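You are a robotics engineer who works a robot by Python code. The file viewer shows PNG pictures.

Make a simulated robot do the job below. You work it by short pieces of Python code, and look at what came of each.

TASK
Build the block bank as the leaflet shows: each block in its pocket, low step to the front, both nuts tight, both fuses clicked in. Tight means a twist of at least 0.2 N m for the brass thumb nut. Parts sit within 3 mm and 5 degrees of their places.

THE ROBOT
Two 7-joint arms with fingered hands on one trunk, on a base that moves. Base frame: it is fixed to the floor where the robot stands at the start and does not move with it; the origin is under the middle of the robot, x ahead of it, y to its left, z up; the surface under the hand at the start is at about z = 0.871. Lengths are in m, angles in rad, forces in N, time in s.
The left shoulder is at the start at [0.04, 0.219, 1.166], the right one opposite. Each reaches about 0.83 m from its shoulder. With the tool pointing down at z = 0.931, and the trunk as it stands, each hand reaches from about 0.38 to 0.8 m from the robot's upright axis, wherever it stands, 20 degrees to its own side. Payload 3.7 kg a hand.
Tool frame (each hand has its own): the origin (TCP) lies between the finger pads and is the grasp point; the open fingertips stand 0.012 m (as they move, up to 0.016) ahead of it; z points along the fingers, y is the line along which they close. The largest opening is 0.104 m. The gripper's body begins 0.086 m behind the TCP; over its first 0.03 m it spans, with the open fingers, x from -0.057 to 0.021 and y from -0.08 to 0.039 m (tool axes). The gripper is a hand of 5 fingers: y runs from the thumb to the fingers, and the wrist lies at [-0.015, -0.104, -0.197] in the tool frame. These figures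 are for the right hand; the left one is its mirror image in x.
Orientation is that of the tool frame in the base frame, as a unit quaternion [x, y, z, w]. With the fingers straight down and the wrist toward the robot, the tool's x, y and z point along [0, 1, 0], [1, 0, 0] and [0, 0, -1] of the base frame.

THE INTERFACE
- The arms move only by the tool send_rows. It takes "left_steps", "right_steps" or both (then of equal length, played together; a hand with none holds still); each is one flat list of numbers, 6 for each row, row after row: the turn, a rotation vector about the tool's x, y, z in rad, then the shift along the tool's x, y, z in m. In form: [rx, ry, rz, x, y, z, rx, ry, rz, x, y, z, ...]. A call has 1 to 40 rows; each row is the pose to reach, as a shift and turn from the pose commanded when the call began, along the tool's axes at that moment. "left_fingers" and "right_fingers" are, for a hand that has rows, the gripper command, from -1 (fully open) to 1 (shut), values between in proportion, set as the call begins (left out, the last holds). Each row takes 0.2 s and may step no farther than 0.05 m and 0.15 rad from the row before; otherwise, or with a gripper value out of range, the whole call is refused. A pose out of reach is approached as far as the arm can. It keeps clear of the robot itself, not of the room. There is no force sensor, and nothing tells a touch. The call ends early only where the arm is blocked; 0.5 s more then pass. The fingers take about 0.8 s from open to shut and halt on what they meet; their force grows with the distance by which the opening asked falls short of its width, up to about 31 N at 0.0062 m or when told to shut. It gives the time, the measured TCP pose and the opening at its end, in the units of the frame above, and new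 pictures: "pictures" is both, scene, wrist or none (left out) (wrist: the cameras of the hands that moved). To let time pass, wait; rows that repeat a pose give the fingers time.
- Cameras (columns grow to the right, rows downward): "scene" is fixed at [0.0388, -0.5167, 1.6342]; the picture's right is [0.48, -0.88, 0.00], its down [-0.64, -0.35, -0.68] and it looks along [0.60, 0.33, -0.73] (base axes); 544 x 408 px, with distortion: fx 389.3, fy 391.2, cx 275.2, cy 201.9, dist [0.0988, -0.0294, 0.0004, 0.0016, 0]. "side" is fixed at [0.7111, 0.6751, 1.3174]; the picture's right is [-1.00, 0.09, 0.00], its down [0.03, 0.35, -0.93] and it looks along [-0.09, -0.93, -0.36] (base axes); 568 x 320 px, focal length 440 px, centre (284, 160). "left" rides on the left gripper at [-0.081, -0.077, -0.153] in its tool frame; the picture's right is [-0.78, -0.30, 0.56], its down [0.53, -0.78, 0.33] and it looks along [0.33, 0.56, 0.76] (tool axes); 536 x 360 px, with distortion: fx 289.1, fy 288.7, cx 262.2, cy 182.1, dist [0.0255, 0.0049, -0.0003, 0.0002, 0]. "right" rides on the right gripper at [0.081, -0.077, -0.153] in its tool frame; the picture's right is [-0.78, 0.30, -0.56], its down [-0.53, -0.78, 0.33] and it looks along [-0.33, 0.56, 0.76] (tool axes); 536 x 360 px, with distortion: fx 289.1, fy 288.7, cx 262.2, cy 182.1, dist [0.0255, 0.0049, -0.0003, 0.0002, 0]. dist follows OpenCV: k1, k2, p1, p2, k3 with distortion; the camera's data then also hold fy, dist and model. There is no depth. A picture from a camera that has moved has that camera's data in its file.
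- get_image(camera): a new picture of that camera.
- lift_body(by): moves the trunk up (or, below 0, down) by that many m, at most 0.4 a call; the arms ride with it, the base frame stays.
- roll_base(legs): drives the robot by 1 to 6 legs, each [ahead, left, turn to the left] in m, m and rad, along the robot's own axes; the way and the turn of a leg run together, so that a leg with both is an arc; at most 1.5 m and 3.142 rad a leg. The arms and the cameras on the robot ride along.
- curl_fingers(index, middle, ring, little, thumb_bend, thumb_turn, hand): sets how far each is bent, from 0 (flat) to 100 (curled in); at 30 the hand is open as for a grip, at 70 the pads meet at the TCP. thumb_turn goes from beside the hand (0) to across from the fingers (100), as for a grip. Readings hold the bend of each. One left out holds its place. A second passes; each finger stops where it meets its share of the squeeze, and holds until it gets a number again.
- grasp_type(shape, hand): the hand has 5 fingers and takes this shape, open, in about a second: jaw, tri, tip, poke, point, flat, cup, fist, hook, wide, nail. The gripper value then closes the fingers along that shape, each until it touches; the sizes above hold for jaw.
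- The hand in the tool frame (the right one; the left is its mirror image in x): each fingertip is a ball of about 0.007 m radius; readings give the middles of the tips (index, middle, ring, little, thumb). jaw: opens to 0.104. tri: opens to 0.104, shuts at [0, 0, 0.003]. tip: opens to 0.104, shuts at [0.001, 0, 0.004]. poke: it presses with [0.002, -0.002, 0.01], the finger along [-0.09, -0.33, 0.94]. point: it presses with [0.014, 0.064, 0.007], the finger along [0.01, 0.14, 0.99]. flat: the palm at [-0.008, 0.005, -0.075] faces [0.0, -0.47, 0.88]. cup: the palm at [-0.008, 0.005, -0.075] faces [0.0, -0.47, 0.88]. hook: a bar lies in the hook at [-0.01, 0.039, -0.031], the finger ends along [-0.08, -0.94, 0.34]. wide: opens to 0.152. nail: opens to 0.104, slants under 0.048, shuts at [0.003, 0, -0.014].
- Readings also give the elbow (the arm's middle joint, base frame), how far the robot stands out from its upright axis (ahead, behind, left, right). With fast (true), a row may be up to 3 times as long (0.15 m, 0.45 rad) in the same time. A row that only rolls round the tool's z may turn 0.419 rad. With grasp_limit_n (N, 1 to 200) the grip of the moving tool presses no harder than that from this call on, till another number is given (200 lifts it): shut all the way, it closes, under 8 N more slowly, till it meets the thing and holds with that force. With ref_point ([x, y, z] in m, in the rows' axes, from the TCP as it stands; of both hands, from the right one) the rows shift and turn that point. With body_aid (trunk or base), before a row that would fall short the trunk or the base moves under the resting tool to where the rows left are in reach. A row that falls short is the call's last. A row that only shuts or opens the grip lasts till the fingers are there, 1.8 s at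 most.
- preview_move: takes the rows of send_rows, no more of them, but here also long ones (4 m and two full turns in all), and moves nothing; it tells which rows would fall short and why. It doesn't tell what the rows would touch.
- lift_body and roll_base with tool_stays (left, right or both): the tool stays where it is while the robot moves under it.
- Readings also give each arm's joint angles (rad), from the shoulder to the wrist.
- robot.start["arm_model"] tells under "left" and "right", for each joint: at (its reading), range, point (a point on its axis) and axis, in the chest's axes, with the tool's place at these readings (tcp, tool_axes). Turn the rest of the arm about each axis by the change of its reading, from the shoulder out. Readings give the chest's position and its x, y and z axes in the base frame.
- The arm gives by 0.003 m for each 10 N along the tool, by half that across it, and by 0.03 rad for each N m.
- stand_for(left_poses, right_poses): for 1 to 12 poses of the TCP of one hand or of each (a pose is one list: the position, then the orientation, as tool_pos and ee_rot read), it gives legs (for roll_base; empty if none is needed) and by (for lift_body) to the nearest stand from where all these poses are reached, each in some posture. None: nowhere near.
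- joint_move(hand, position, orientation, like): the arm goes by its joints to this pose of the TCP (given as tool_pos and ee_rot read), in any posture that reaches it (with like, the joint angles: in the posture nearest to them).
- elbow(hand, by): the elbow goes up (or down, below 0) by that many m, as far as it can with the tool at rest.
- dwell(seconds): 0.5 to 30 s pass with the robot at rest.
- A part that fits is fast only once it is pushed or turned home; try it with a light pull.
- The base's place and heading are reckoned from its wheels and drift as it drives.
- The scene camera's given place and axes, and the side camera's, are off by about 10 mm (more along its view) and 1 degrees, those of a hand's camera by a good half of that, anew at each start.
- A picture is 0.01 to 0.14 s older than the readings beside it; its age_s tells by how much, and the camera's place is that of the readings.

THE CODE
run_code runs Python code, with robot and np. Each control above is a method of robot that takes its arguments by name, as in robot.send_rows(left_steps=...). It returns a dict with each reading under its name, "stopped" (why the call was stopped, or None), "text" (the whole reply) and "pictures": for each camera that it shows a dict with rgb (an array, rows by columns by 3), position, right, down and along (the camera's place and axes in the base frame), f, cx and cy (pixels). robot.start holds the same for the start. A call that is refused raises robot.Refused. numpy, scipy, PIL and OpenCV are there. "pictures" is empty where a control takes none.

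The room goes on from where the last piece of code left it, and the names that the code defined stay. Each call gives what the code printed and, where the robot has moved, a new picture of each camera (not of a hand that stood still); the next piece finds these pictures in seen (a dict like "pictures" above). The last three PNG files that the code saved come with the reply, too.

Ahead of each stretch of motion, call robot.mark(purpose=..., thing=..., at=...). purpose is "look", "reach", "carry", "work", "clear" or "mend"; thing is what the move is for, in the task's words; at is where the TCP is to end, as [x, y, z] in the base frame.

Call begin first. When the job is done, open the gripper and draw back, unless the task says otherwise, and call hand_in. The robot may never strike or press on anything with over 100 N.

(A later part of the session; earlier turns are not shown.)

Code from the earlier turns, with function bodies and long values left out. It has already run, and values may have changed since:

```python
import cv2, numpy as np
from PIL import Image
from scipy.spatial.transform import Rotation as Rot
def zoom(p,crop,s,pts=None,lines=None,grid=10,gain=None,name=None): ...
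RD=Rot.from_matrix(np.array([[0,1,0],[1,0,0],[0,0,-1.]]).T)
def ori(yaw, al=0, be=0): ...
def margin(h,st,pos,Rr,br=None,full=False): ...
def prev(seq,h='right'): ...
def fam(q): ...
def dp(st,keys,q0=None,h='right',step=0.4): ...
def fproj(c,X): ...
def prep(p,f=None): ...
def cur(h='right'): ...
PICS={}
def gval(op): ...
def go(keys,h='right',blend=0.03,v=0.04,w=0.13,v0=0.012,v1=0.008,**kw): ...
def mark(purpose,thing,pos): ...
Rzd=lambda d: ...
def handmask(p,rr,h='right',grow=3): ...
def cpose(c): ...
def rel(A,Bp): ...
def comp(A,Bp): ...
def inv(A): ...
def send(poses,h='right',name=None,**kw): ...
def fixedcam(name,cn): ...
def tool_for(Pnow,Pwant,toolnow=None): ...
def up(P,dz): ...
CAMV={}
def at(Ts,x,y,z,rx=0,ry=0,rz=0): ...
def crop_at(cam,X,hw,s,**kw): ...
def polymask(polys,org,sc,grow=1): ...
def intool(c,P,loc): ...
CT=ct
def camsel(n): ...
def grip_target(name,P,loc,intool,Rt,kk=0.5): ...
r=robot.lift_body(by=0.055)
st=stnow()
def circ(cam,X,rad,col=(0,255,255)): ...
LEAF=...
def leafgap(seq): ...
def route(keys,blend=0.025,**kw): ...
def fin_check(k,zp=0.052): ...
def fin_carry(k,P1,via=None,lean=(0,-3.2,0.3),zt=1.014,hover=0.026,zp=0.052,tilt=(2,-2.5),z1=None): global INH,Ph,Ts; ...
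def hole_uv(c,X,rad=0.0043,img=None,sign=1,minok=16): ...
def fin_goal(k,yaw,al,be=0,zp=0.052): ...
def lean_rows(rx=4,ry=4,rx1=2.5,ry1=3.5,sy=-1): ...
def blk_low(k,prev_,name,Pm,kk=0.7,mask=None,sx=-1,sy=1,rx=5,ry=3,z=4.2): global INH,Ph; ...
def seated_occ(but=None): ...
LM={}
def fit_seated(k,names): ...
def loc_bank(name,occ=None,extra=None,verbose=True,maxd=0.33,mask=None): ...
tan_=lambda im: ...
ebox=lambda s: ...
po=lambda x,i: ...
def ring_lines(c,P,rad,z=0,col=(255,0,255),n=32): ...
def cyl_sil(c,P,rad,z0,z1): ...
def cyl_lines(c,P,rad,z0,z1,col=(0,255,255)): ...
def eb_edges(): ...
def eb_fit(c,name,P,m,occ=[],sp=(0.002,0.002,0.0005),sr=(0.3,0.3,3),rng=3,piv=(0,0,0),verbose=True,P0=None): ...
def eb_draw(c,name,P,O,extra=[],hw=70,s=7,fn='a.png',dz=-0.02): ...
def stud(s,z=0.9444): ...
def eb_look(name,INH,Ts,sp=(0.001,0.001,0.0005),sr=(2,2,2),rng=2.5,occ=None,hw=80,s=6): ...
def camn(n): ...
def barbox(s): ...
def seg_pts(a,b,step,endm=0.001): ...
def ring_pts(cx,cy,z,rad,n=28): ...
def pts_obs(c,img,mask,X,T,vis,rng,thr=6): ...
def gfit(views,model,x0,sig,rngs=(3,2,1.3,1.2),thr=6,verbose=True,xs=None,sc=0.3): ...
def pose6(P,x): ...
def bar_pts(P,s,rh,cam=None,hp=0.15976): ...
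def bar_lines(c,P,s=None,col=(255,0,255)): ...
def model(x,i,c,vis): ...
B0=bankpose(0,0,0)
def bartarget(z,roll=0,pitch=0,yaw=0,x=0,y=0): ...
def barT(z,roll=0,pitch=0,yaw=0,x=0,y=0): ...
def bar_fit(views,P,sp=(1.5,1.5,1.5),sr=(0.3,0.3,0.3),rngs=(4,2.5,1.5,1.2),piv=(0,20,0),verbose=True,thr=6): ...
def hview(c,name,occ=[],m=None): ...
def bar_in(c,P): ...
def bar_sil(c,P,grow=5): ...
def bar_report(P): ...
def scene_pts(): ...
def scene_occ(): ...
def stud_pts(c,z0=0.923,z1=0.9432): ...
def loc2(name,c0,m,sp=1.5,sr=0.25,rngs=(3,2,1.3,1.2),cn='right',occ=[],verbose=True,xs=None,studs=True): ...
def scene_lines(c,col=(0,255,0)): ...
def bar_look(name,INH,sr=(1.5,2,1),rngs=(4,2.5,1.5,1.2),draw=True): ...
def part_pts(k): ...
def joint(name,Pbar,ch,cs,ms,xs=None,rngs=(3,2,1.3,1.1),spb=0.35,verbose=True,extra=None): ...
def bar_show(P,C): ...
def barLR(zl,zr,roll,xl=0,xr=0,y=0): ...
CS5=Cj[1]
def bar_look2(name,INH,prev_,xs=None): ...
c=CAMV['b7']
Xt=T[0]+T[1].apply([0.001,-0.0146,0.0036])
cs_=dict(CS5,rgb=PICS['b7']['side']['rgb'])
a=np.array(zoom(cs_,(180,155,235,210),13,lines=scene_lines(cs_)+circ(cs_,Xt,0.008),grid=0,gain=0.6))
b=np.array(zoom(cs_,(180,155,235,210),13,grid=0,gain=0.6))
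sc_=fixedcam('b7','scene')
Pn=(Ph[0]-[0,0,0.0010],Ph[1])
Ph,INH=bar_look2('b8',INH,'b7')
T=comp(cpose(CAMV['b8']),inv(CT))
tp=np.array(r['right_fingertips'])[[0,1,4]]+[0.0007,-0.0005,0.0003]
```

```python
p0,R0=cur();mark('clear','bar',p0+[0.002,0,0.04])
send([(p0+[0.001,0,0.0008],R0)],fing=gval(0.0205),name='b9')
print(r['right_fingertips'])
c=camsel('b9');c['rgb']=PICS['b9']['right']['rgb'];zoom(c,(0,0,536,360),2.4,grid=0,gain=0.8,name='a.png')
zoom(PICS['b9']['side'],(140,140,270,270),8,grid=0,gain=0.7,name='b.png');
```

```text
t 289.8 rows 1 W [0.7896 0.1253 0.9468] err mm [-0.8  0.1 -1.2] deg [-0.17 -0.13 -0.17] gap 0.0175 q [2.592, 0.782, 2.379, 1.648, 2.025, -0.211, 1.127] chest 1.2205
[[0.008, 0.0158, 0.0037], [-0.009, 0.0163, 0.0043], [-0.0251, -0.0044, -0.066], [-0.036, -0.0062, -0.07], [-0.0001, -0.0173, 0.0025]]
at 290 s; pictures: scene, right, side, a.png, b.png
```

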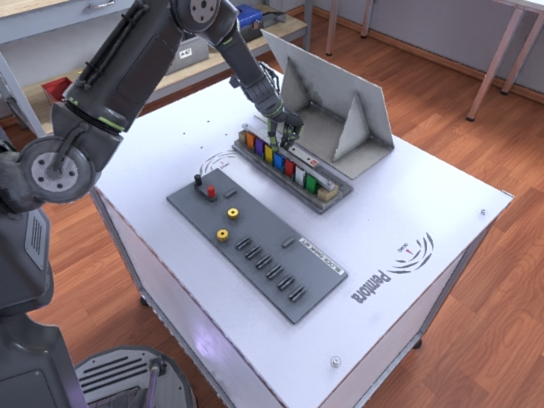

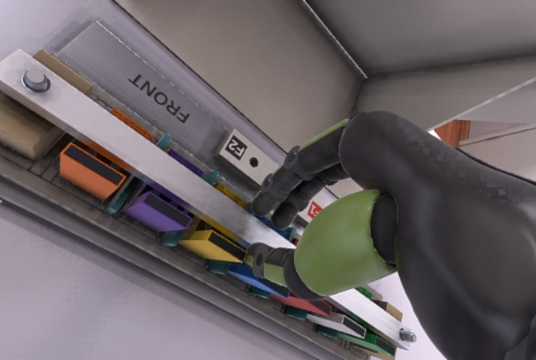

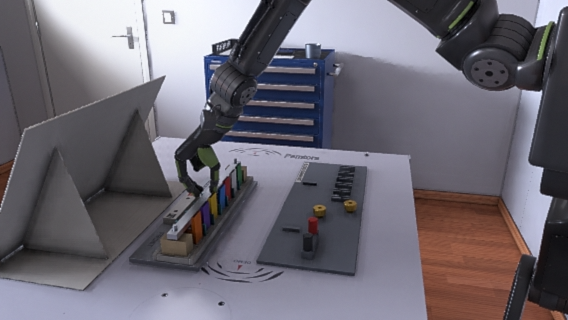

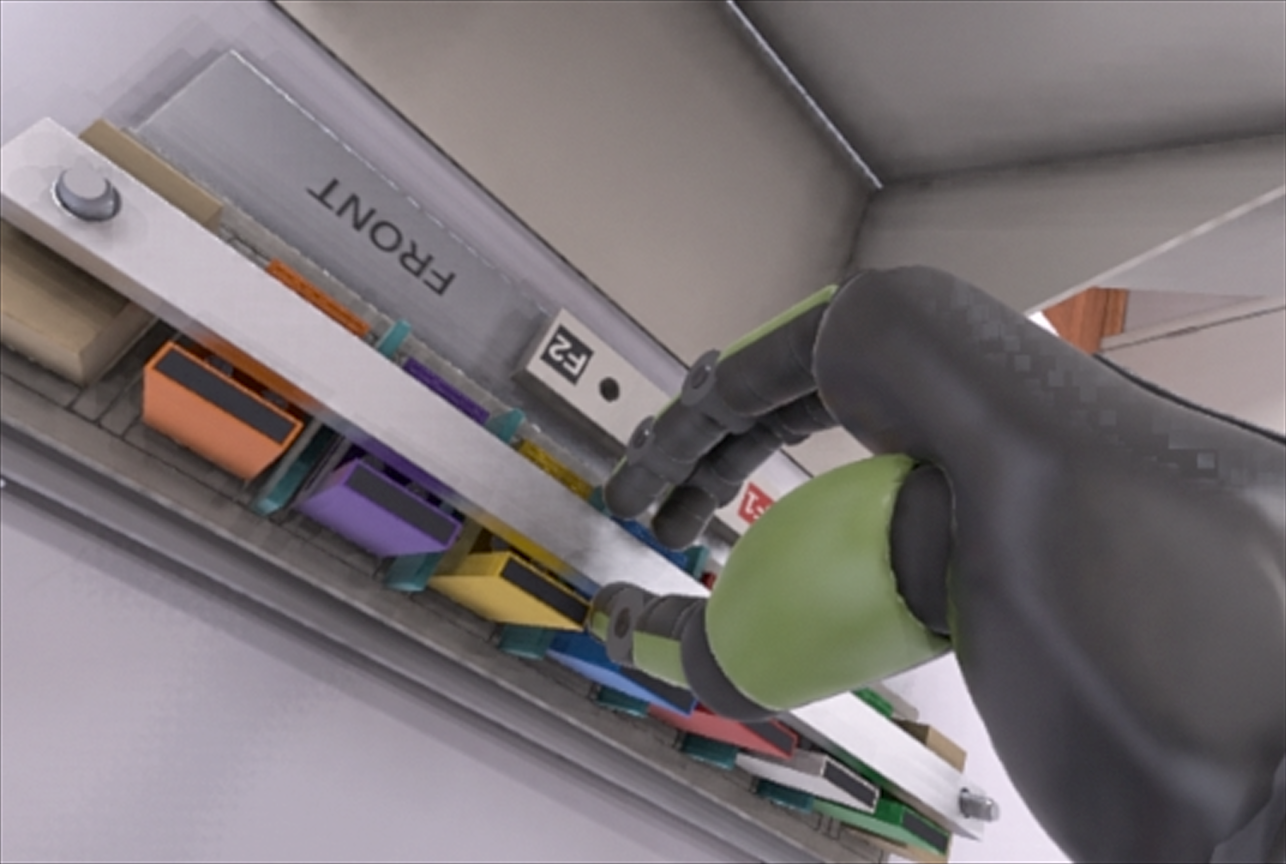

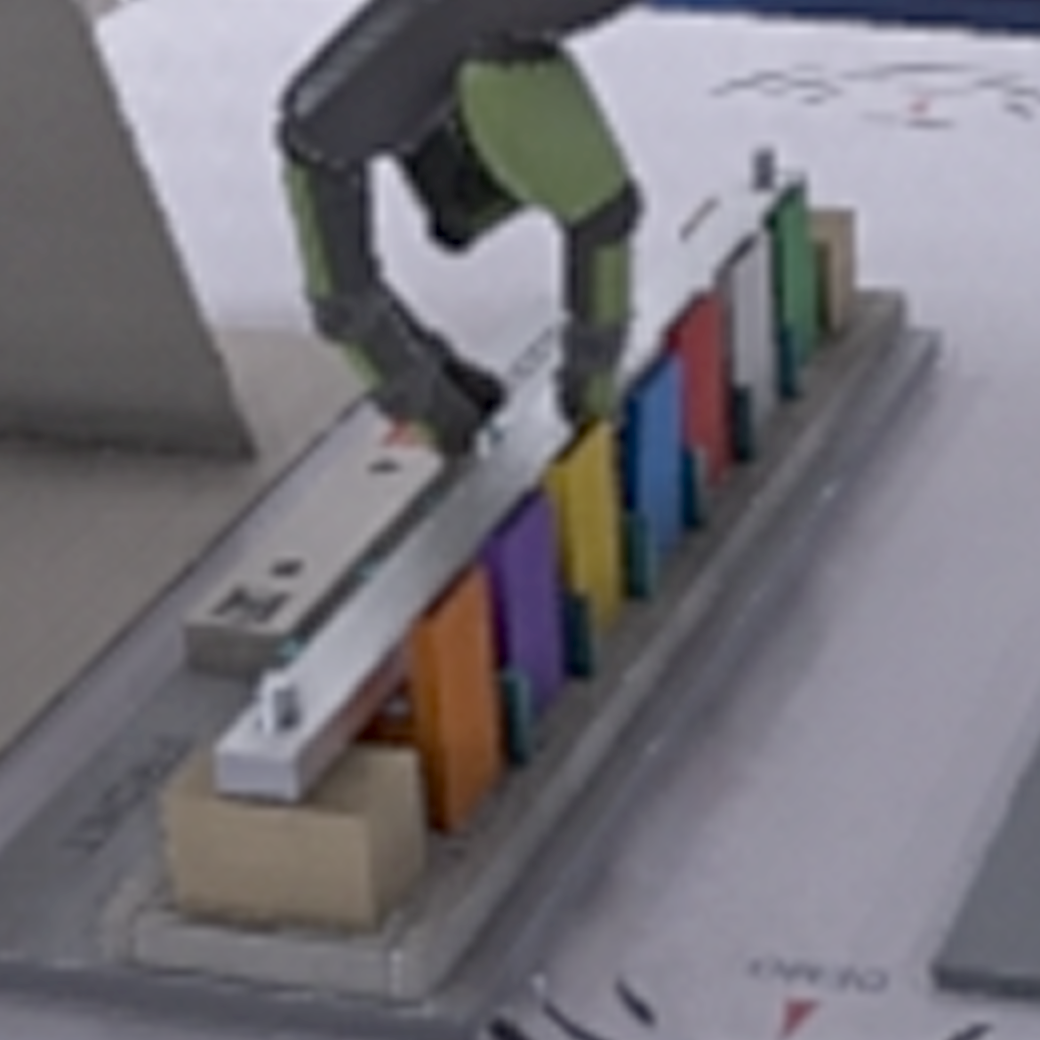

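```python
N1=np.array([0.568,0.066,0.900]);N2=np.array([0.509,0.031,0.900])
ims=[crop_at(camn(n),X-[0,0,0.006],hw,s,grid=0,gain=0.7) for n,X,hw,s in[('b2',N1,50,5),('b4',N1,50,5),('green4',N2,25,10),('green3',N2,25,10)]]
ims+=[crop_at(fixedcam('b9','side'),(N1+N2)/2,25,10,grid=0,gain=0.7),crop_at(camn('e1a'),N1,25,10,grid=0,gain=0.7)]
Image.fromarray(np.vstack([np.hstack(ims[:3]),np.hstack(ims[3:6])])).save('a.png')
for n in PICS:
    if 'right' not in PICS[n] or 'cmd' not in PICS[n]:continue
    c=CAMV[n] if n in CAMV else camsel(n);X=np.array([N1,N2]);uv=fproj(c,X);d=(X-c['position'])@c['along'];ok=(d>0.05)&(uv[:,0]>10)&(uv[:,0]<526)&(uv[:,1]>10)&(uv[:,1]<350)
    m=handmask(PICS[n]['right'],PICS[n]['r']);ok[ok]=m[uv[ok,1].astype(int),uv[ok,0].astype(int)]==0
    if ok.any():print(n,n in CAMV,[(int(u[0]),int(u[1]),round(float(dd),2)) if o else None for u,dd,o in zip(uv,d,ok)])
```

```text
d1h False [None, (235, 174, 0.23)]
d1g0 False [None, (254, 160, 0.21)]
d1g1 False [None, (254, 160, 0.21)]
d2g0 False [None, (269, 127, 0.23)]
d2g1 False [None, (269, 127, 0.23)]
d3g0 False [(333, 114, 0.29), (278, 99, 0.25)]
d3g1 False [(333, 113, 0.28), (278, 98, 0.25)]
d4g0 False [(340, 93, 0.31), (290, 75, 0.27)]
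d4g1 False [(340, 92, 0.31), (290, 75, 0.27)]
d5g0 False [(346, 73, 0.33), (300, 54, 0.29)]
d5g1 False [(346, 73, 0.33), (300, 54, 0.29)]
d6g0 False [(350, 56, 0.35), (308, 37, 0.31)]
d6g1 False [(350, 56, 0.35), (308, 37, 0.31)]
green3 True [None, (331, 70, 0.37)]
green4 True [None, (333, 77, 0.37)]
green5 True [None, (328, 81, 0.38)]
greend False [None, (331, 80, 0.37)]
greenr True [None, (331, 79, 0.37)]
yellow3 True [(228, 39, 0.31), None]
yellow4 True [(241, 24, 0.29), None]
yellow5 True [(239, 32, 0.3), None]
yellowd False [(245, 25, 0.29), None]
yellowr True [(244, 24, 0.29), None]
purple3 True [(200, 12, 0.3), None]
b1 True [(53, 228, 0.14), None]
b2 True [(59, 208, 0.12), None]
b3 True [(58, 210, 0.12), None]
b4 True [(52, 232, 0.16), None]
b4b True [(52, 232, 0.16), None]
at 290 s; pictures: a.png
```

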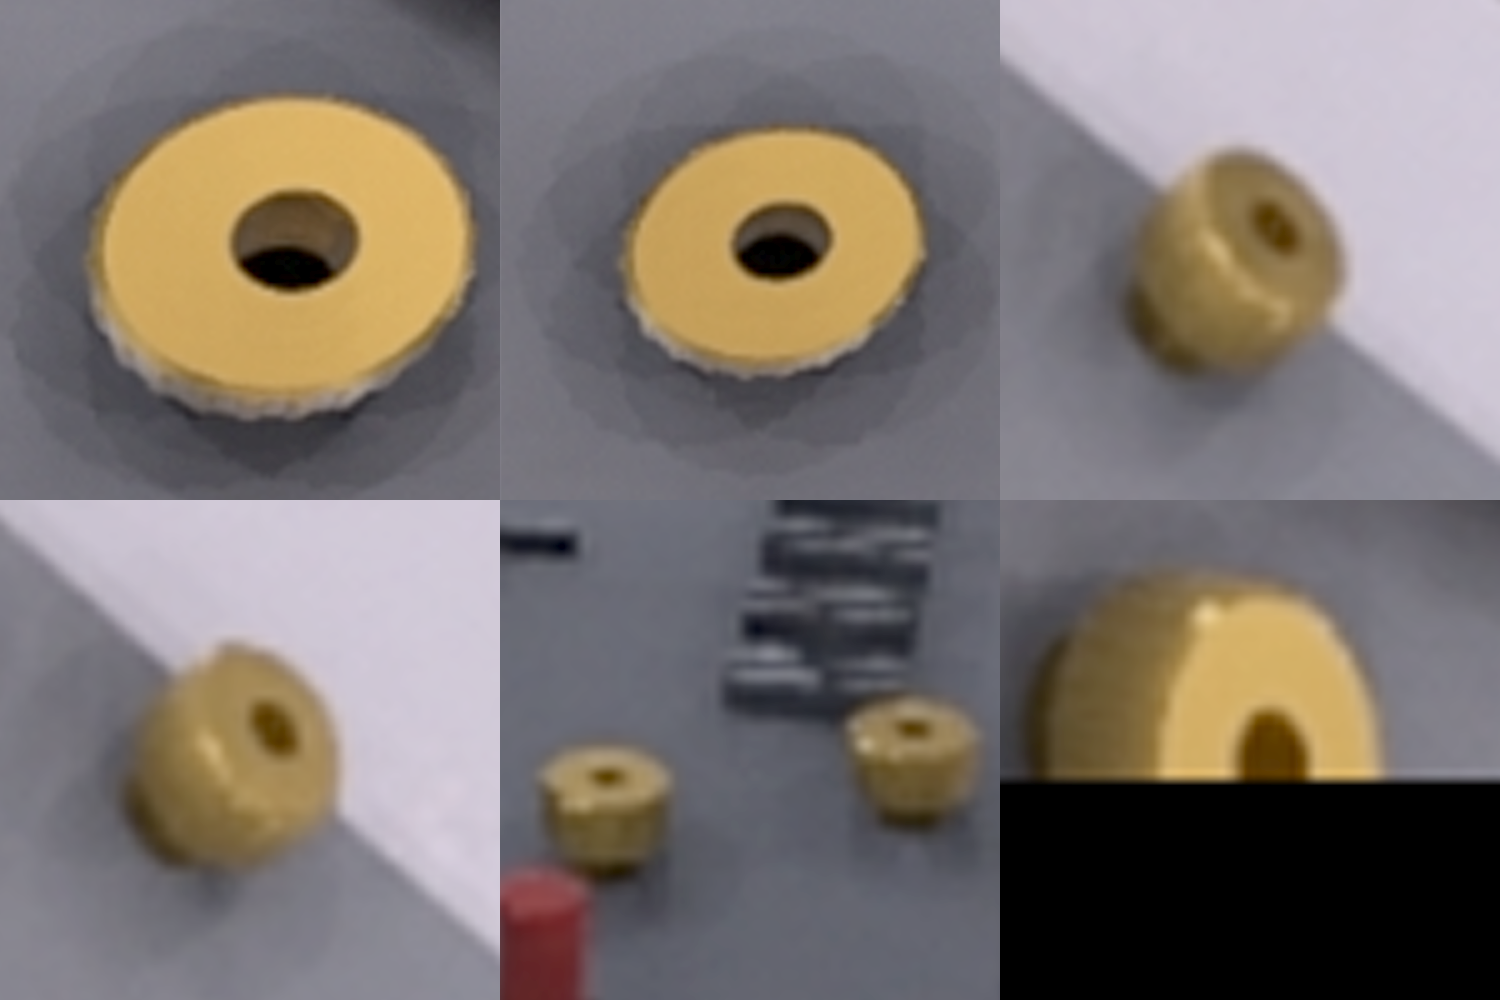

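```python
def cyl_hit(o,X,P,rad,z0,z1,eps=0.0003):
    M=P[1].as_matrix();oo=(o-P[0])@M;d=(X-o)@M;rad=rad-eps;A=d[:,0]**2+d[:,1]**2;Bq=oo[0]*d[:,0]+oo[1]*d[:,1];Cq=oo[0]**2+oo[1]**2-rad**2;Dq=Bq**2-A*Cq;ok=Dq>0;sq=np.sqrt(np.maximum(Dq,0))
    t0,t1=(-Bq-sq)/A,(-Bq+sq)/A;za,zb=(z0+eps-oo[2])/d[:,2],(z1-eps-oo[2])/d[:,2];tn=np.maximum(t0,np.minimum(za,zb));tf=np.minimum(t1,np.maximum(za,zb))
    return ok&(tn<tf)&(tn<1-1e-3)&(tf>0)
def rev_pts(c,P,cyls,rings,vis=True,n=48,ns=7):
    """cyls: (rad,z0,z1); rings: (rad,z)"""
    Xs_,Ts_=[],[]
    for rad,z in rings:
        X,T=ring_pts(0,0,z,rad,n if rad>0.006 else n//2);Xs_.append(X);Ts_.append(T)
    for rad,z0,z1 in cyls:
        for a,b in cyl_sil(c,P,rad,z0,z1):Xs_.append(a+(b-a)*np.linspace(0.12,0.88,ns)[:,None]);Ts_.append(np.tile([0,0,1.],(ns,1)))
    X=P[0]+P[1].apply(np.vstack(Xs_));T=P[1].apply(np.vstack(Ts_));v=None
    if vis:
        v=np.ones(len(X),bool)
        for cy in cyls:v&=~cyl_hit(c['position'],X,P,*cy)
    return X,T,v
def nut_geo(g):
    R_,h,rc,H,rh=np.array(g)/1000
    return [(R_,-h,-0.0004),(rc,-H,-h)],[(R_-0.0003,-0.0003),(R_-0.0003,-h),(rc,-H),(rh,0)]
def rev_lines(c,P,geo,col=(255,0,255)):
    X,T,v=rev_pts(c,P,*geo,n=96,ns=12);a=fproj(c,X-T*0.0003);b=fproj(c,X+T*0.0003);return [(a[i],b[i],col) for i in range(len(X)) if v[i]]
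yel=lambda im:0.5*(im[...,0]+im[...,1])-im[...,2]
NG=np.array([13.5,13,8.5,20.5,4.3])
vs=[('b1',0),('b2',0),('b4',0),('yellow3',0),('yellow4',0),('yellow5',0),('purple3',0),('d3g0',0),('d1g0',1),('d2g0',1),('d3g0',1),('green3',1),('green4',1),('greenr',1)]
V=[(camn(n),prep(PICS[n]['right'],yel),handmask(PICS[n]['right'],PICS[n]['r']),[]) for n,j in vs]
def nutP(x,i):return (np.array([N1,N2][vs[i][1]])+(x[3*vs[i][1]:3*vs[i][1]+3]+x[11+3*i:14+3*i])/1000,Rot.identity())
xs=np.r_[np.zeros(6),NG,np.zeros(3*len(V))]
# coarse per-view start from the colour blob
for i,(n,j) in enumerate(vs):
    c=V[i][0];im=yel(c['rgb'].astype(float));q=fproj(c,np.array([[N1,N2][j]-[0,0,0.007]]))[0];rr=0.024*289/(([N1,N2][j]-c['position'])@c['along']);yy,xx=np.mgrid[:360,:536];w=(np.hypot(xx-q[0],yy-q[1])<rr)&(im>25)&(V[i][2]==0)
    dq=np.array([xx[w].mean(),yy[w].mean()])-q;dX=(c['right']*dq[0]+c['down']*dq[1])/289*(([N1,N2][j]-c['position'])@c['along']);xs[11+3*i:14+3*i]=dX*1000
x,sd,O=gfit(V,lambda x,i,c,v:rev_pts(c,nutP(x,i),*nut_geo(x[6:11]),vis=v),np.r_[np.zeros(6),NG,np.zeros(3*len(V))],np.r_[[3]*6,1.5,3,2,2,0.6,np.ones(3*len(V))*0.9],rngs=(4,3,2,1.3,1.2),xs=xs,thr=4)
print(np.round(x[:11],2),np.round(sd[:11],2));print(np.round(x[11:].reshape(-1,3),1))
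ims=[crop_at(V[i][0],nutP(x,i)[0]-[0,0,0.006],hw,s,grid=0,gain=0.7,lines=rev_lines(V[i][0],nutP(x,i),nut_geo(x[6:11]))) for i,hw,s in[(1,50,5),(3,25,10),(4,25,10),(8,25,10),(9,25,10),(12,25,10)]]
Image.fromarray(np.vstack([np.hstack(ims[:3]),np.hstack(ims[3:6])])).save('a.png')
```

```text
gfit n [96, 89, 103, 119, 122, 111, 116, 91, 108, 125, 128, 117, 108, 117] mad [0.4, 0.57, 0.32, 0.26, 0.23, 0.21, 0.24, 0.3, 0.28, 0.24, 0.23, 0.24, 0.28, 0.23]
[ 0.82 -1.42 -0.44 -0.63 -1.21 -0.85 12.71 12.08  7.8  19.82  3.9 ] [0.39 0.33 0.46 0.45 0.45 0.49 0.03 0.11 0.11 0.16 0.04]
[[-0.3 -0.4  0.3]
 [ 0.6 -0.6  0.1]
 [ 0.7  0.   0.6]
 [ 0.2  0.1 -0.4]
 [-0.1  0.5  0.3]
 [-0.2  0.4  0.7]
 [ 0.5  0.2 -0.7]
 [-1.5 -0.4 -0.9]
 [ 0.1  1.   1.5]
 [ 1.   1.2  1.7]
 [-0.9 -0.8 -0.4]
 [ 0.4 -0.5 -1.8]
 [-0.2 -0.4 -0.8]
 [-0.6 -0.6 -0.3]]
at 290 s; pictures: a.png
```

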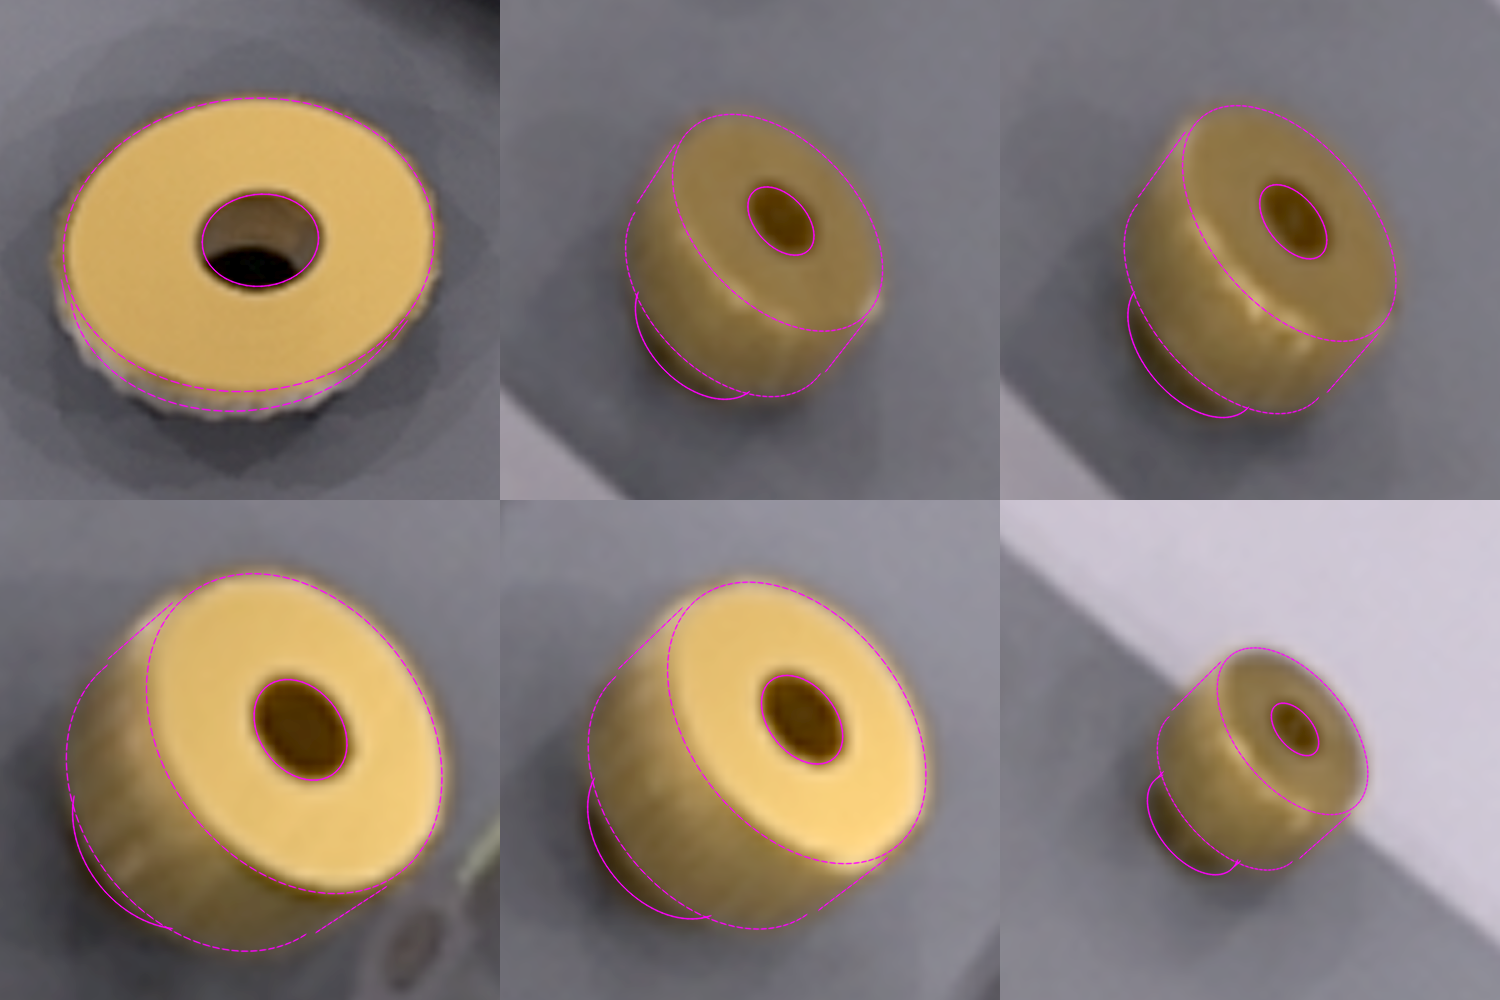

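```python
NG=np.array([12.9,12,7.9,20,4.05]);NUT=nut_geo(NG);N1=N1+x[:3]/1000;N2=N2+x[3:6]/1000;print(N1,N2,LEAF)
q=np.array(r['right_joint angles'])
for s in(1,-1):
    S=stud(s,0.955)[0]
    print('stud',s,[(y,leafgap([(S,ori(y))]),round(float(margin('right',st,S,ori(y),1)),2)) for y in range(-165,166,15)])
    for hi,lo in[(115,-65),(120,-90),(120,-120),(135,-135),(105,-105),(135,-105)]:
        res=dp(st,[(*S,hi,0,0),(*S,lo,0,0)]);print('  ',hi,lo,' | '.join('%s %.2f -> %s'%(k,v[0],fam(v[1][-1])) for k,v in res.items()))
for N in(N1,N2):print([(y,round(float(margin('right',st,N,ori(y),1)),2)) for y in range(0,181,15)])
```

```text
[0.5688 0.0646 0.8996] [0.5084 0.0298 0.8991] [([0.941, -0.048, 1.137], [0.941, 0.38, 1.137]), ([0.941, -0.048, 1.137], [1.05, -0.048, 0.871]), ([0.941, 0.38, 1.137], [1.05, 0.38, 0.871]), ([0.92, 0.04, 0.875], [0.975, 0.04, 1.08]), ([0.92, 0.295, 0.875], [0.975, 0.295, 1.08])]
stud 1 [(-165, np.float64(0.007), -1.0), (-150, np.float64(-0.004), -1.0), (-135, np.float64(-0.006), -1.0), (-120, np.float64(0.001), -1.0), (-105, np.float64(0.017), 0.03), (-90, np.float64(0.041), 0.42), (-75, np.float64(0.067), 0.57), (-60, np.float64(0.098), 0.49), (-45, np.float64(0.131), 0.49), (-30, np.float64(0.138), 0.5), (-15, np.float64(0.135), 0.61), (0, np.float64(0.132), 0.62), (15, np.float64(0.128), 0.76), (30, np.float64(0.124), 0.82), (45, np.float64(0.121), 0.62), (60, np.float64(0.118), 0.68), (75, np.float64(0.116), 0.74), (90, np.float64(0.09), 0.81), (105, np.float64(0.064), 0.6), (120, np.float64(0.041), 0.33), (135, np.float64(0.022), -1.0), (150, np.float64(0.009), -1.0), (165, np.float64(0.003), -1.0)]
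   115 -65 A+n 0.40 -> A+n | A-n 0.34 -> A-n | A-p 0.27 -> A-n | A+p 0.27 -> A-n | B-p 0.01 -> A-n | B+p 0.01 -> A-n | B-n 0.01 -> A-p
   120 -90 A+n 0.33 -> A+n | A-n 0.25 -> A-n
   120 -120 
   135 -135 
   105 -105 A+n 0.03 -> A+n | A-n 0.03 -> A-n | B+n 0.03 -> A-n | B-p 0.03 -> A-n | B-n 0.03 -> A-p | B+p 0.03 -> A-n
   135 -105 
stud -1 [(-165, np.float64(0.012), -1.0), (-150, np.float64(0.021), 0.22), (-135, np.float64(-0.004), 0.49), (-120, np.float64(0.003), 0.67), (-105, np.float64(0.02), 0.8), (-90, np.float64(0.043), 0.84), (-75, np.float64(0.07), 0.66), (-60, np.float64(0.1), 0.59), (-45, np.float64(0.133), 0.56), (-30, np.float64(0.141), 0.74), (-15, np.float64(0.138), 0.73), (0, np.float64(0.135), 0.75), (15, np.float64(0.131), 0.78), (30, np.float64(0.128), 0.81), (45, np.float64(0.124), 0.75), (60, np.float64(0.122), 0.67), (75, np.float64(0.12), 0.63), (90, np.float64(0.118), 0.51), (105, np.float64(0.103), 0.25), (120, np.float64(0.079), -1.0), (135, np.float64(0.052), -1.0), (150, np.float64(0.027), -1.0), (165, np.float64(0.008), -1.0)]
   115 -65 
   120 -90 
   120 -120 
   135 -135 
   105 -105 A+n 0.25 -> A+n | A+p 0.25 -> A+n | B-n 0.25 -> B-n | B-p 0.25 -> B-n
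   135 -105 
[(0, -0.01), (15, 0.03), (30, 0.09), (45, 0.17), (60, 0.27), (75, 0.36), (90, 0.45), (105, 0.54), (120, 0.54), (135, 0.52), (150, 0.57), (165, 0.63), (180, 0.68)]
[(0, -0.14), (15, -0.09), (30, -0.02), (45, 0.06), (60, 0.14), (75, 0.23), (90, 0.31), (105, 0.38), (120, 0.44), (135, 0.48), (150, 0.5), (165, 0.51), (180, 0.5)]
at 290 s; pictures: none, as the robot has not moved
```

```python
p0,R0=cur();NIN=np.array([0.0007,0.0002,0.0037])
Rg=ori(100);G=(N2+[0,0,-0.0055]-Rg.apply(NIN),Rg)
k0=[(p0+[0.001,0,0.012],R0),(p0+[0,0,0.03],ori(3,10,-3))]
keys=k0+[(np.array([0.66,0.085,0.985]),ori(50,3,0)),(G[0]+[0.015,0.006,0.06],ori(95)),up(G,0.026)]
seq=route(keys,blend=0.02,w=0.14,v0=0.008);print([np.round(s[0],3).tolist() for s in seq])
```

```text
rows 16 leaflet gap 0.111 right hand would fall short: row 5, 6, 7, 8, 9, 10, 11, 12, 13, 14, 15 (row 5: joint 1 at its end (1 is at the shoulder); short by 0.022 m and 0.14 rad; another posture of the arm reaches the last pos
[[0.791, 0.125, 0.96], [0.785, 0.123, 0.978], [0.764, 0.117, 0.979], [0.742, 0.11, 0.981], [0.72, 0.103, 0.982], [0.698, 0.097, 0.983], [0.676, 0.09, 0.984], [0.653, 0.082, 0.983], [0.629, 0.074, 0.979], [0.606, 0.065, 0.974], [0.582, 0.057, 0.969], [0.558, 0.048, 0.964], [0.537, 0.04, 0.96], [0.521, 0.034, 0.948], [0.513, 0.031, 0.932], [0.509, 0.03, 0.923]]
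at 290 s; pictures: scene, side
```

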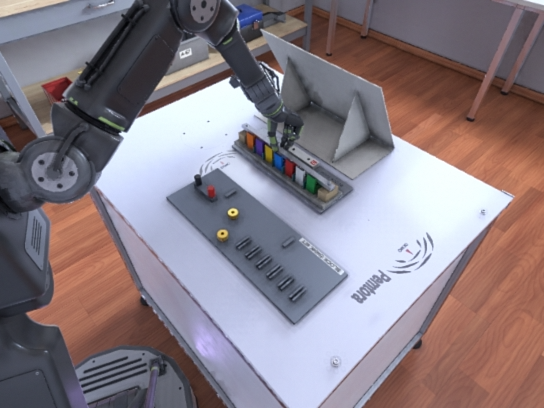

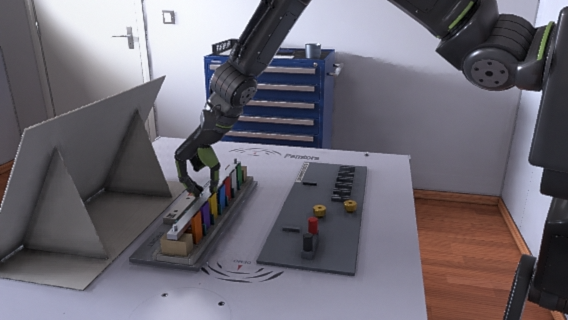

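```python
print(R0.as_matrix(), (Rzd(0)*RD).inv().__mul__(R0).as_euler('XYZ',degrees=True))
for k2 in [(0.775,0.12,0.985,0,4,0),(0.76,0.115,0.985,0,0,0),(0.74,0.11,0.985,0,0,0),(0.74,0.11,0.985,0,0,5),(0.74,0.11,0.985,-5,-3,0),(0.72,0.10,0.985,0,0,0),(0.72,0.10,0.985,10,-5,5)]:
    keys=[(p0+[0.001,0,0.012],R0),(p0+[-0.002,0,0.032],ori(0,10,-3)),(np.array(k2[:3]),ori(*k2[3:])),(np.array([0.63,0.07,0.985]),ori(52,0,0)),(G[0]+[0.015,0.006,0.06],ori(95)),up(G,0.026)]
    print(k2,end=' ');seq=route(keys,blend=0.02,w=0.14,v0=0.008)
print(prev(seq))
```

```text
[[-0.0126  0.9866 -0.1629]
 [ 0.9965 -0.0011 -0.0839]
 [-0.083  -0.1633 -0.9831]] [ 9.4067 -4.8147  0.0654]
(0.775, 0.12, 0.985, 0, 4, 0) rows 17 leaflet gap 0.114 every row is in reach
(0.76, 0.115, 0.985, 0, 0, 0) rows 18 leaflet gap 0.115 every row is in reach
(0.74, 0.11, 0.985, 0, 0, 0) rows 18 leaflet gap 0.116 every row is in reach
(0.74, 0.11, 0.985, 0, 0, 5) rows 18 leaflet gap 0.116 every row is in reach
(0.74, 0.11, 0.985, -5, -3, 0) rows 19 leaflet gap 0.115 every row is in reach
(0.72, 0.1, 0.985, 0, 0, 0) rows 18 leaflet gap 0.116 every row is in reach
(0.72, 0.1, 0.985, 10, -5, 5) rows 18 leaflet gap 0.115 every row is in reach
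every row is in reach
right fingertips at the last pose, as now bent (base frame): [[0.469, -0.112, 0.92], [0.485, -0.114, 0.92], [0.499, -0.136, 0.99], [0.511, -0.139, 0.994], [0.473, -0.146, 0.921]]
at 290 s; pictures: scene, side
```

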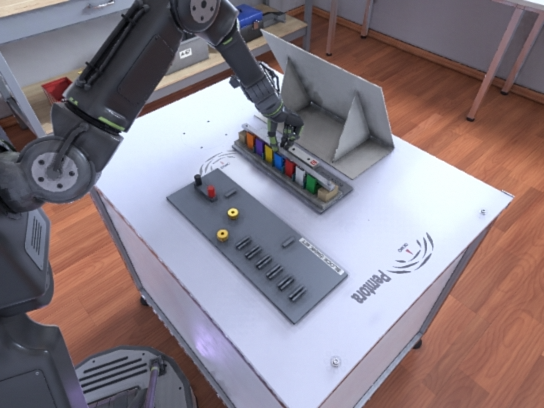

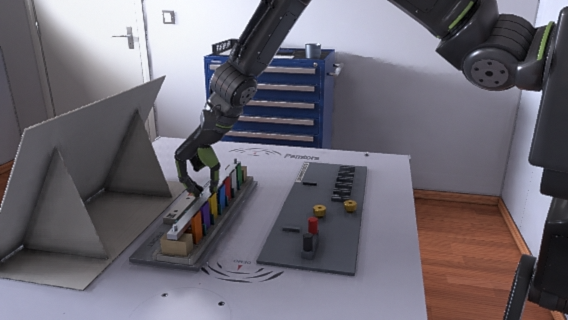

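```python
k2=(0.745,0.112,0.985,0,0,0)
keys=[(p0+[0.001,0,0.012],R0),(p0+[-0.002,0,0.032],ori(0,8,-3)),(np.array(k2[:3]),ori(*k2[3:])),(np.array([0.63,0.07,0.985]),ori(52,0,0)),(G[0]+[0.015,0.006,0.06],ori(95)),up(G,0.03)]
seq=route(keys,blend=0.02,w=0.14,v0=0.008)
mark('reach','brass nut',G[0]);send(seq,name='n2a')
def nut_fit(c,name,P,sp=(2,2,0.7),sr=(0.05,0.05),rngs=(5,3,2,1.3),m=None,occ=[],piv=-5.5,verbose=True,geo=None,col=None,thr=5):
    geo=NUT if geo is None else geo;P_=at(P,0,0,piv);back=lambda x:at(pose6(P_,np.r_[x,0]),0,0,-piv);p=PICS[name]['right'];m=handmask(p,PICS[name]['r'],grow=1) if m is None else m
    x,sd,O=gfit([(c,prep(p,yel if col is None else col),m,occ)],lambda x,i,c,v:rev_pts(c,back(x),*geo,vis=v),np.zeros(5),np.r_[sp,sr],rngs=rngs,thr=thr,verbose=False)
    x,sd,O=gfit([(c,prep(p),m,occ)],lambda x,i,c,v:rev_pts(c,back(x),*geo,vis=v),np.zeros(5),np.r_[sp,sr],rngs=(1.2,1.1),thr=6,xs=x,verbose=verbose)
    if verbose:print('d',np.round(x,2),'sd',np.round(sd,2))
    return back(x),O
def nut_draw(c,name,P,O=None,extra=[],hw=45,s=10,fn='a.png',geo=None):
    cc=dict(c,rgb=PICS[name]['right']['rgb']);a=crop_at(cc,P[0]-[0,0,0.008],hw,s,grid=0,gain=0.75,lines=rev_lines(c,P,NUT if geo is None else geo)+extra,pts=None if O is None else O[0]['q'][::2]);Image.fromarray(a).save(fn)
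c=camsel('n2a');CAMV['n2a']=c;P,O=nut_fit(c,'n2a',(N2,Rot.identity()));nut_draw(c,'n2a',P,O);print(P[0],intool(c,P,[0,0,-0.0055]))
zoom(PICS['n2a']['side'],(140,140,270,270),8,grid=0,gain=0.7,name='b.png');
```

```text
rows 17 leaflet gap 0.116 every row is in reach
t 293.7 rows 17 W [0.5085 0.0286 0.9277] err mm [-0.6 -1.1  0.4] deg [ 0.16 -0.2   0.1 ] gap 0.021 q [2.463, 0.831, 1.723, 2.204, 1.253, 1.183, -0.237] chest 1.219
gfit n [74] mad [0.27]
d [-0.69 -0.6  -0.15 -0.    0.  ] sd [0.21 0.34 0.61 0.05 0.05]
[0.5077 0.0292 0.899 ] [ 1.16  0.2  34.02]
at 294 s; pictures: scene, right, side, a.png, b.png
```

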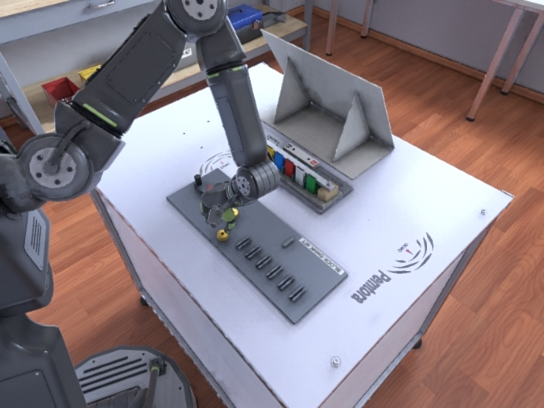

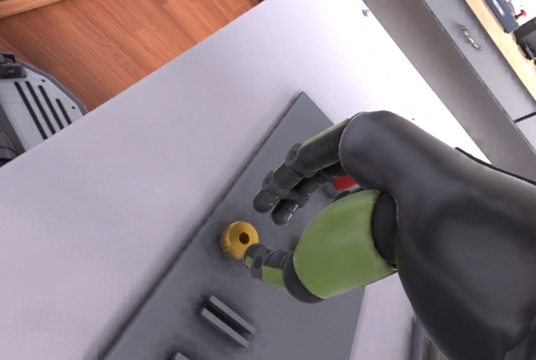

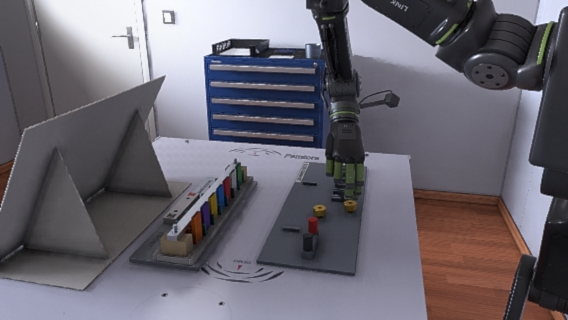

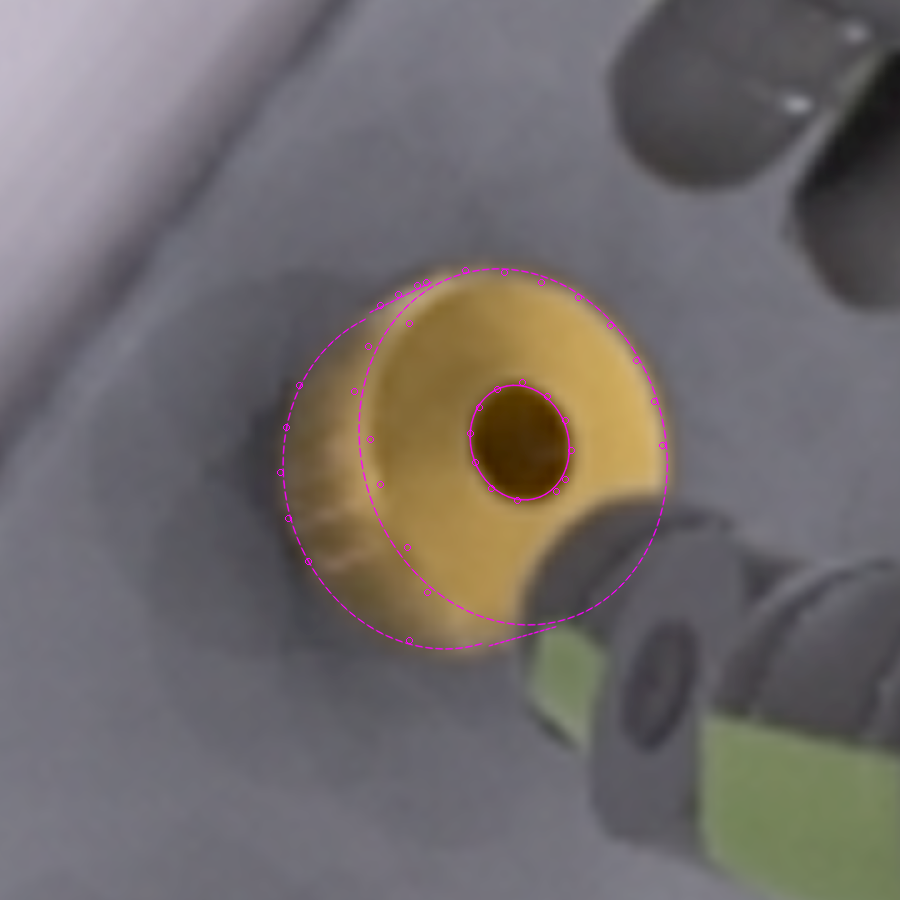

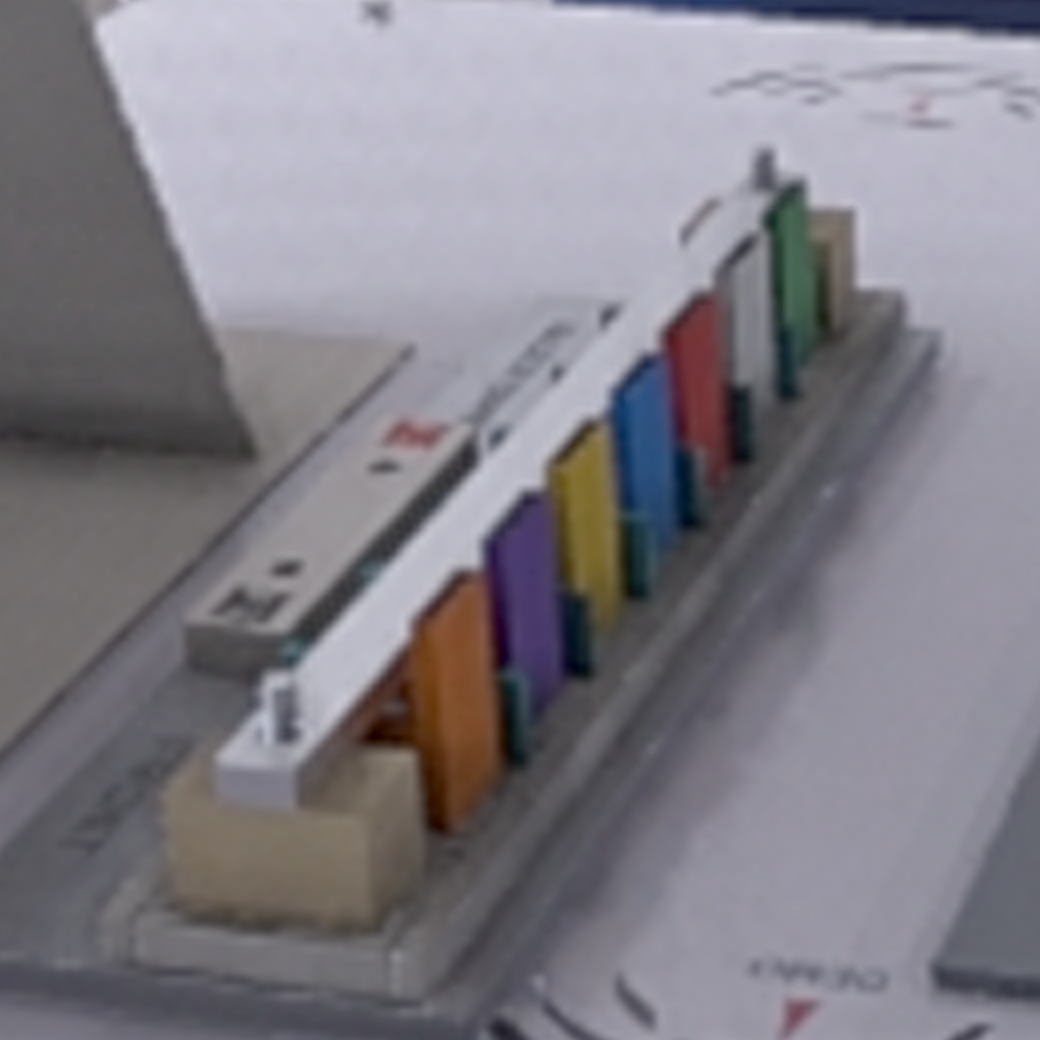

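```python
G=grip_target('n2a',P,[0,0,-0.0058],NIN,Rg);Pn2=P
go([G],v=0.012,v0=0.007,v1=0.005,fing=gval(0.036))
send([G],fing=1,limit=8,name='n2b')
c=camsel('n2b');CAMV['n2b']=c;P,O=nut_fit(c,'n2b',Pn2,sr=(3,3),sp=(2,2,1));nut_draw(c,'n2b',P,O);print(P[0],P[1].as_rotvec(degrees=True),intool(c,P,[0,0,-0.0058]),[r['right_fingertips'][i] for i in(0,1,4)])
```

```text
t 294.7 rows 3 W [0.5089 0.0292 0.8984] err mm [ 0.4 -0.2  1.6] deg [ 0.11  0.03 -0.02] gap 0.0358 q [2.452, 0.925, 1.796, 2.162, 1.297, 1.112, -0.272] chest 1.219
t 295.8 rows 1 W [0.5091 0.0292 0.8985] err mm [ 0.5 -0.2  1.7] deg [ 0.11  0.03 -0.02] gap 0.0191 q [2.452, 0.925, 1.794, 2.162, 1.297, 1.112, -0.274] chest 1.219
gfit n [47] mad [0.21]
d [0.19 0.16 0.83 1.29 0.78] sd [0.31 0.46 0.8  0.99 0.95]
[0.5079 0.0292 0.8998] [ 1.284   0.7841 -0.0001] [0.91 0.24 3.63] [[0.0091, 0.0156, 0.0045], [-0.0096, 0.0159, 0.0039], [-0.0003, -0.0176, 0.0029]]
at 296 s; pictures: scene, right, side, a.png
```

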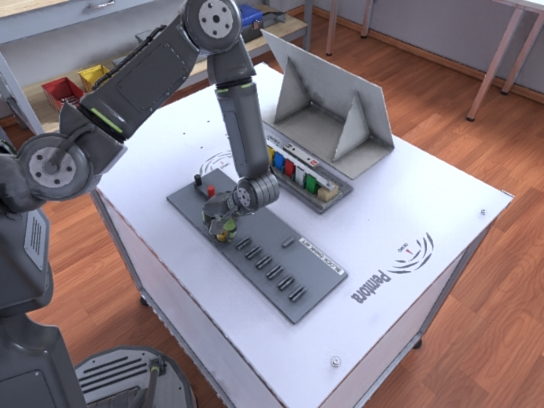

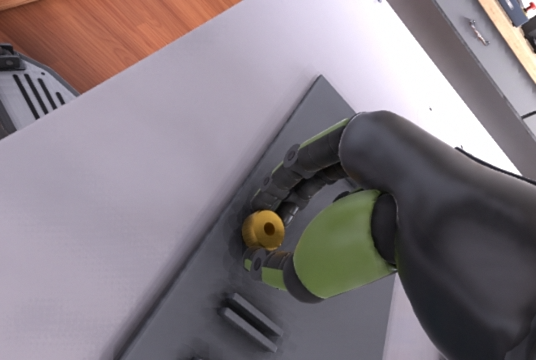

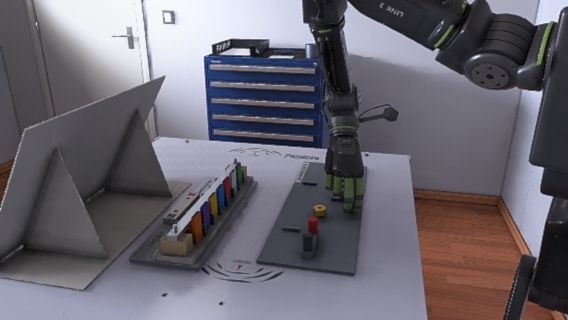

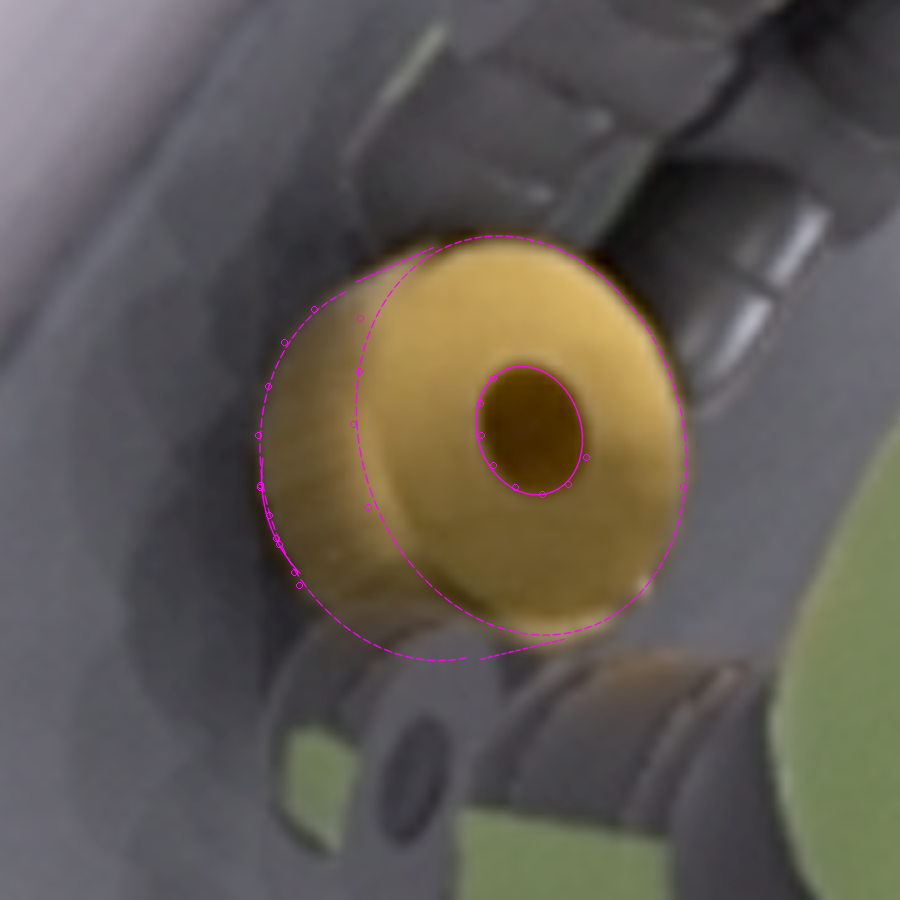

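```python
u,v=fproj(c,(P[0]-[0,0,0.008])[None])[0].astype(int)
mNUT=polymask([[(250,650),(320,610),(420,595),(500,625),(520,665),(740,650),(900,650),(900,900),(250,900)]],np.array([u-45,v-45]),10,grow=1)
P,O=nut_fit(c,'n2b',Pn2,sr=(3,3),sp=(2,2,0.7),m=mNUT);print(P[0],P[1].as_rotvec(degrees=True),intool(c,P,[0,0,-0.0058]))
P=(P[0],Rot.from_rotvec(P[1].as_rotvec()*0.5));INH=rel(cpose(c),P);IT=rel(comp(cpose(c),inv(CT)),P)
def nutT(s,z): return (stud(s,0.9444+0.020+z/1000)[0],Rot.identity())
Tw=comp(nutT(-1,6),inv(IT));p0,R0=cur()
keys=[(p0+[0,0,0.05],R0),(Tw[0]+[-0.04,0,0.02],Tw[1]),Tw]
seq=route(keys,blend=0.03);print([np.round(s[0],3).tolist() for s in seq])
mark('carry','brass nut',comp(nutT(-1,0),inv(IT))[0]);send(seq,name='n2c')
LM['bar']=barT(-22.4,0)
zoom(dict(camsel('n2c'),rgb=PICS['n2c']['right']['rgb']),(0,0,536,360),2.4,lines=bar_lines(camsel('n2c'),LM['bar']),grid=0,gain=0.8,name='a.png');
```

```text
gfit n [93] mad [0.26]
d [0.38 0.35 0.43 1.85 1.92] sd [0.2  0.31 0.48 0.89 0.78]
[0.5082 0.0294 0.8994] [ 1.8426  1.9184 -0.0001] [0.7  0.4  4.03]
rows 12 leaflet gap 0.105 every row is in reach
[[0.509, 0.029, 0.911], [0.511, 0.028, 0.936], [0.54, 0.018, 0.952], [0.575, 0.006, 0.958], [0.609, -0.006, 0.965], [0.644, -0.018, 0.971], [0.679, -0.03, 0.977], [0.713, -0.042, 0.983], [0.742, -0.052, 0.986], [0.764, -0.054, 0.98], [0.779, -0.054, 0.973], [0.787, -0.054, 0.969]]
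t 298.7 rows 12 W [ 0.7851 -0.0572  0.9714] err mm [-1.5 -3.   2.8] deg [-0.01  0.15  0.22] gap 0.0193 q [2.34, 1.257, 1.799, 0.754, 1.07, 1.634, 0.684] chest 1.2195
at 299 s; pictures: scene, right, side, a.png
```

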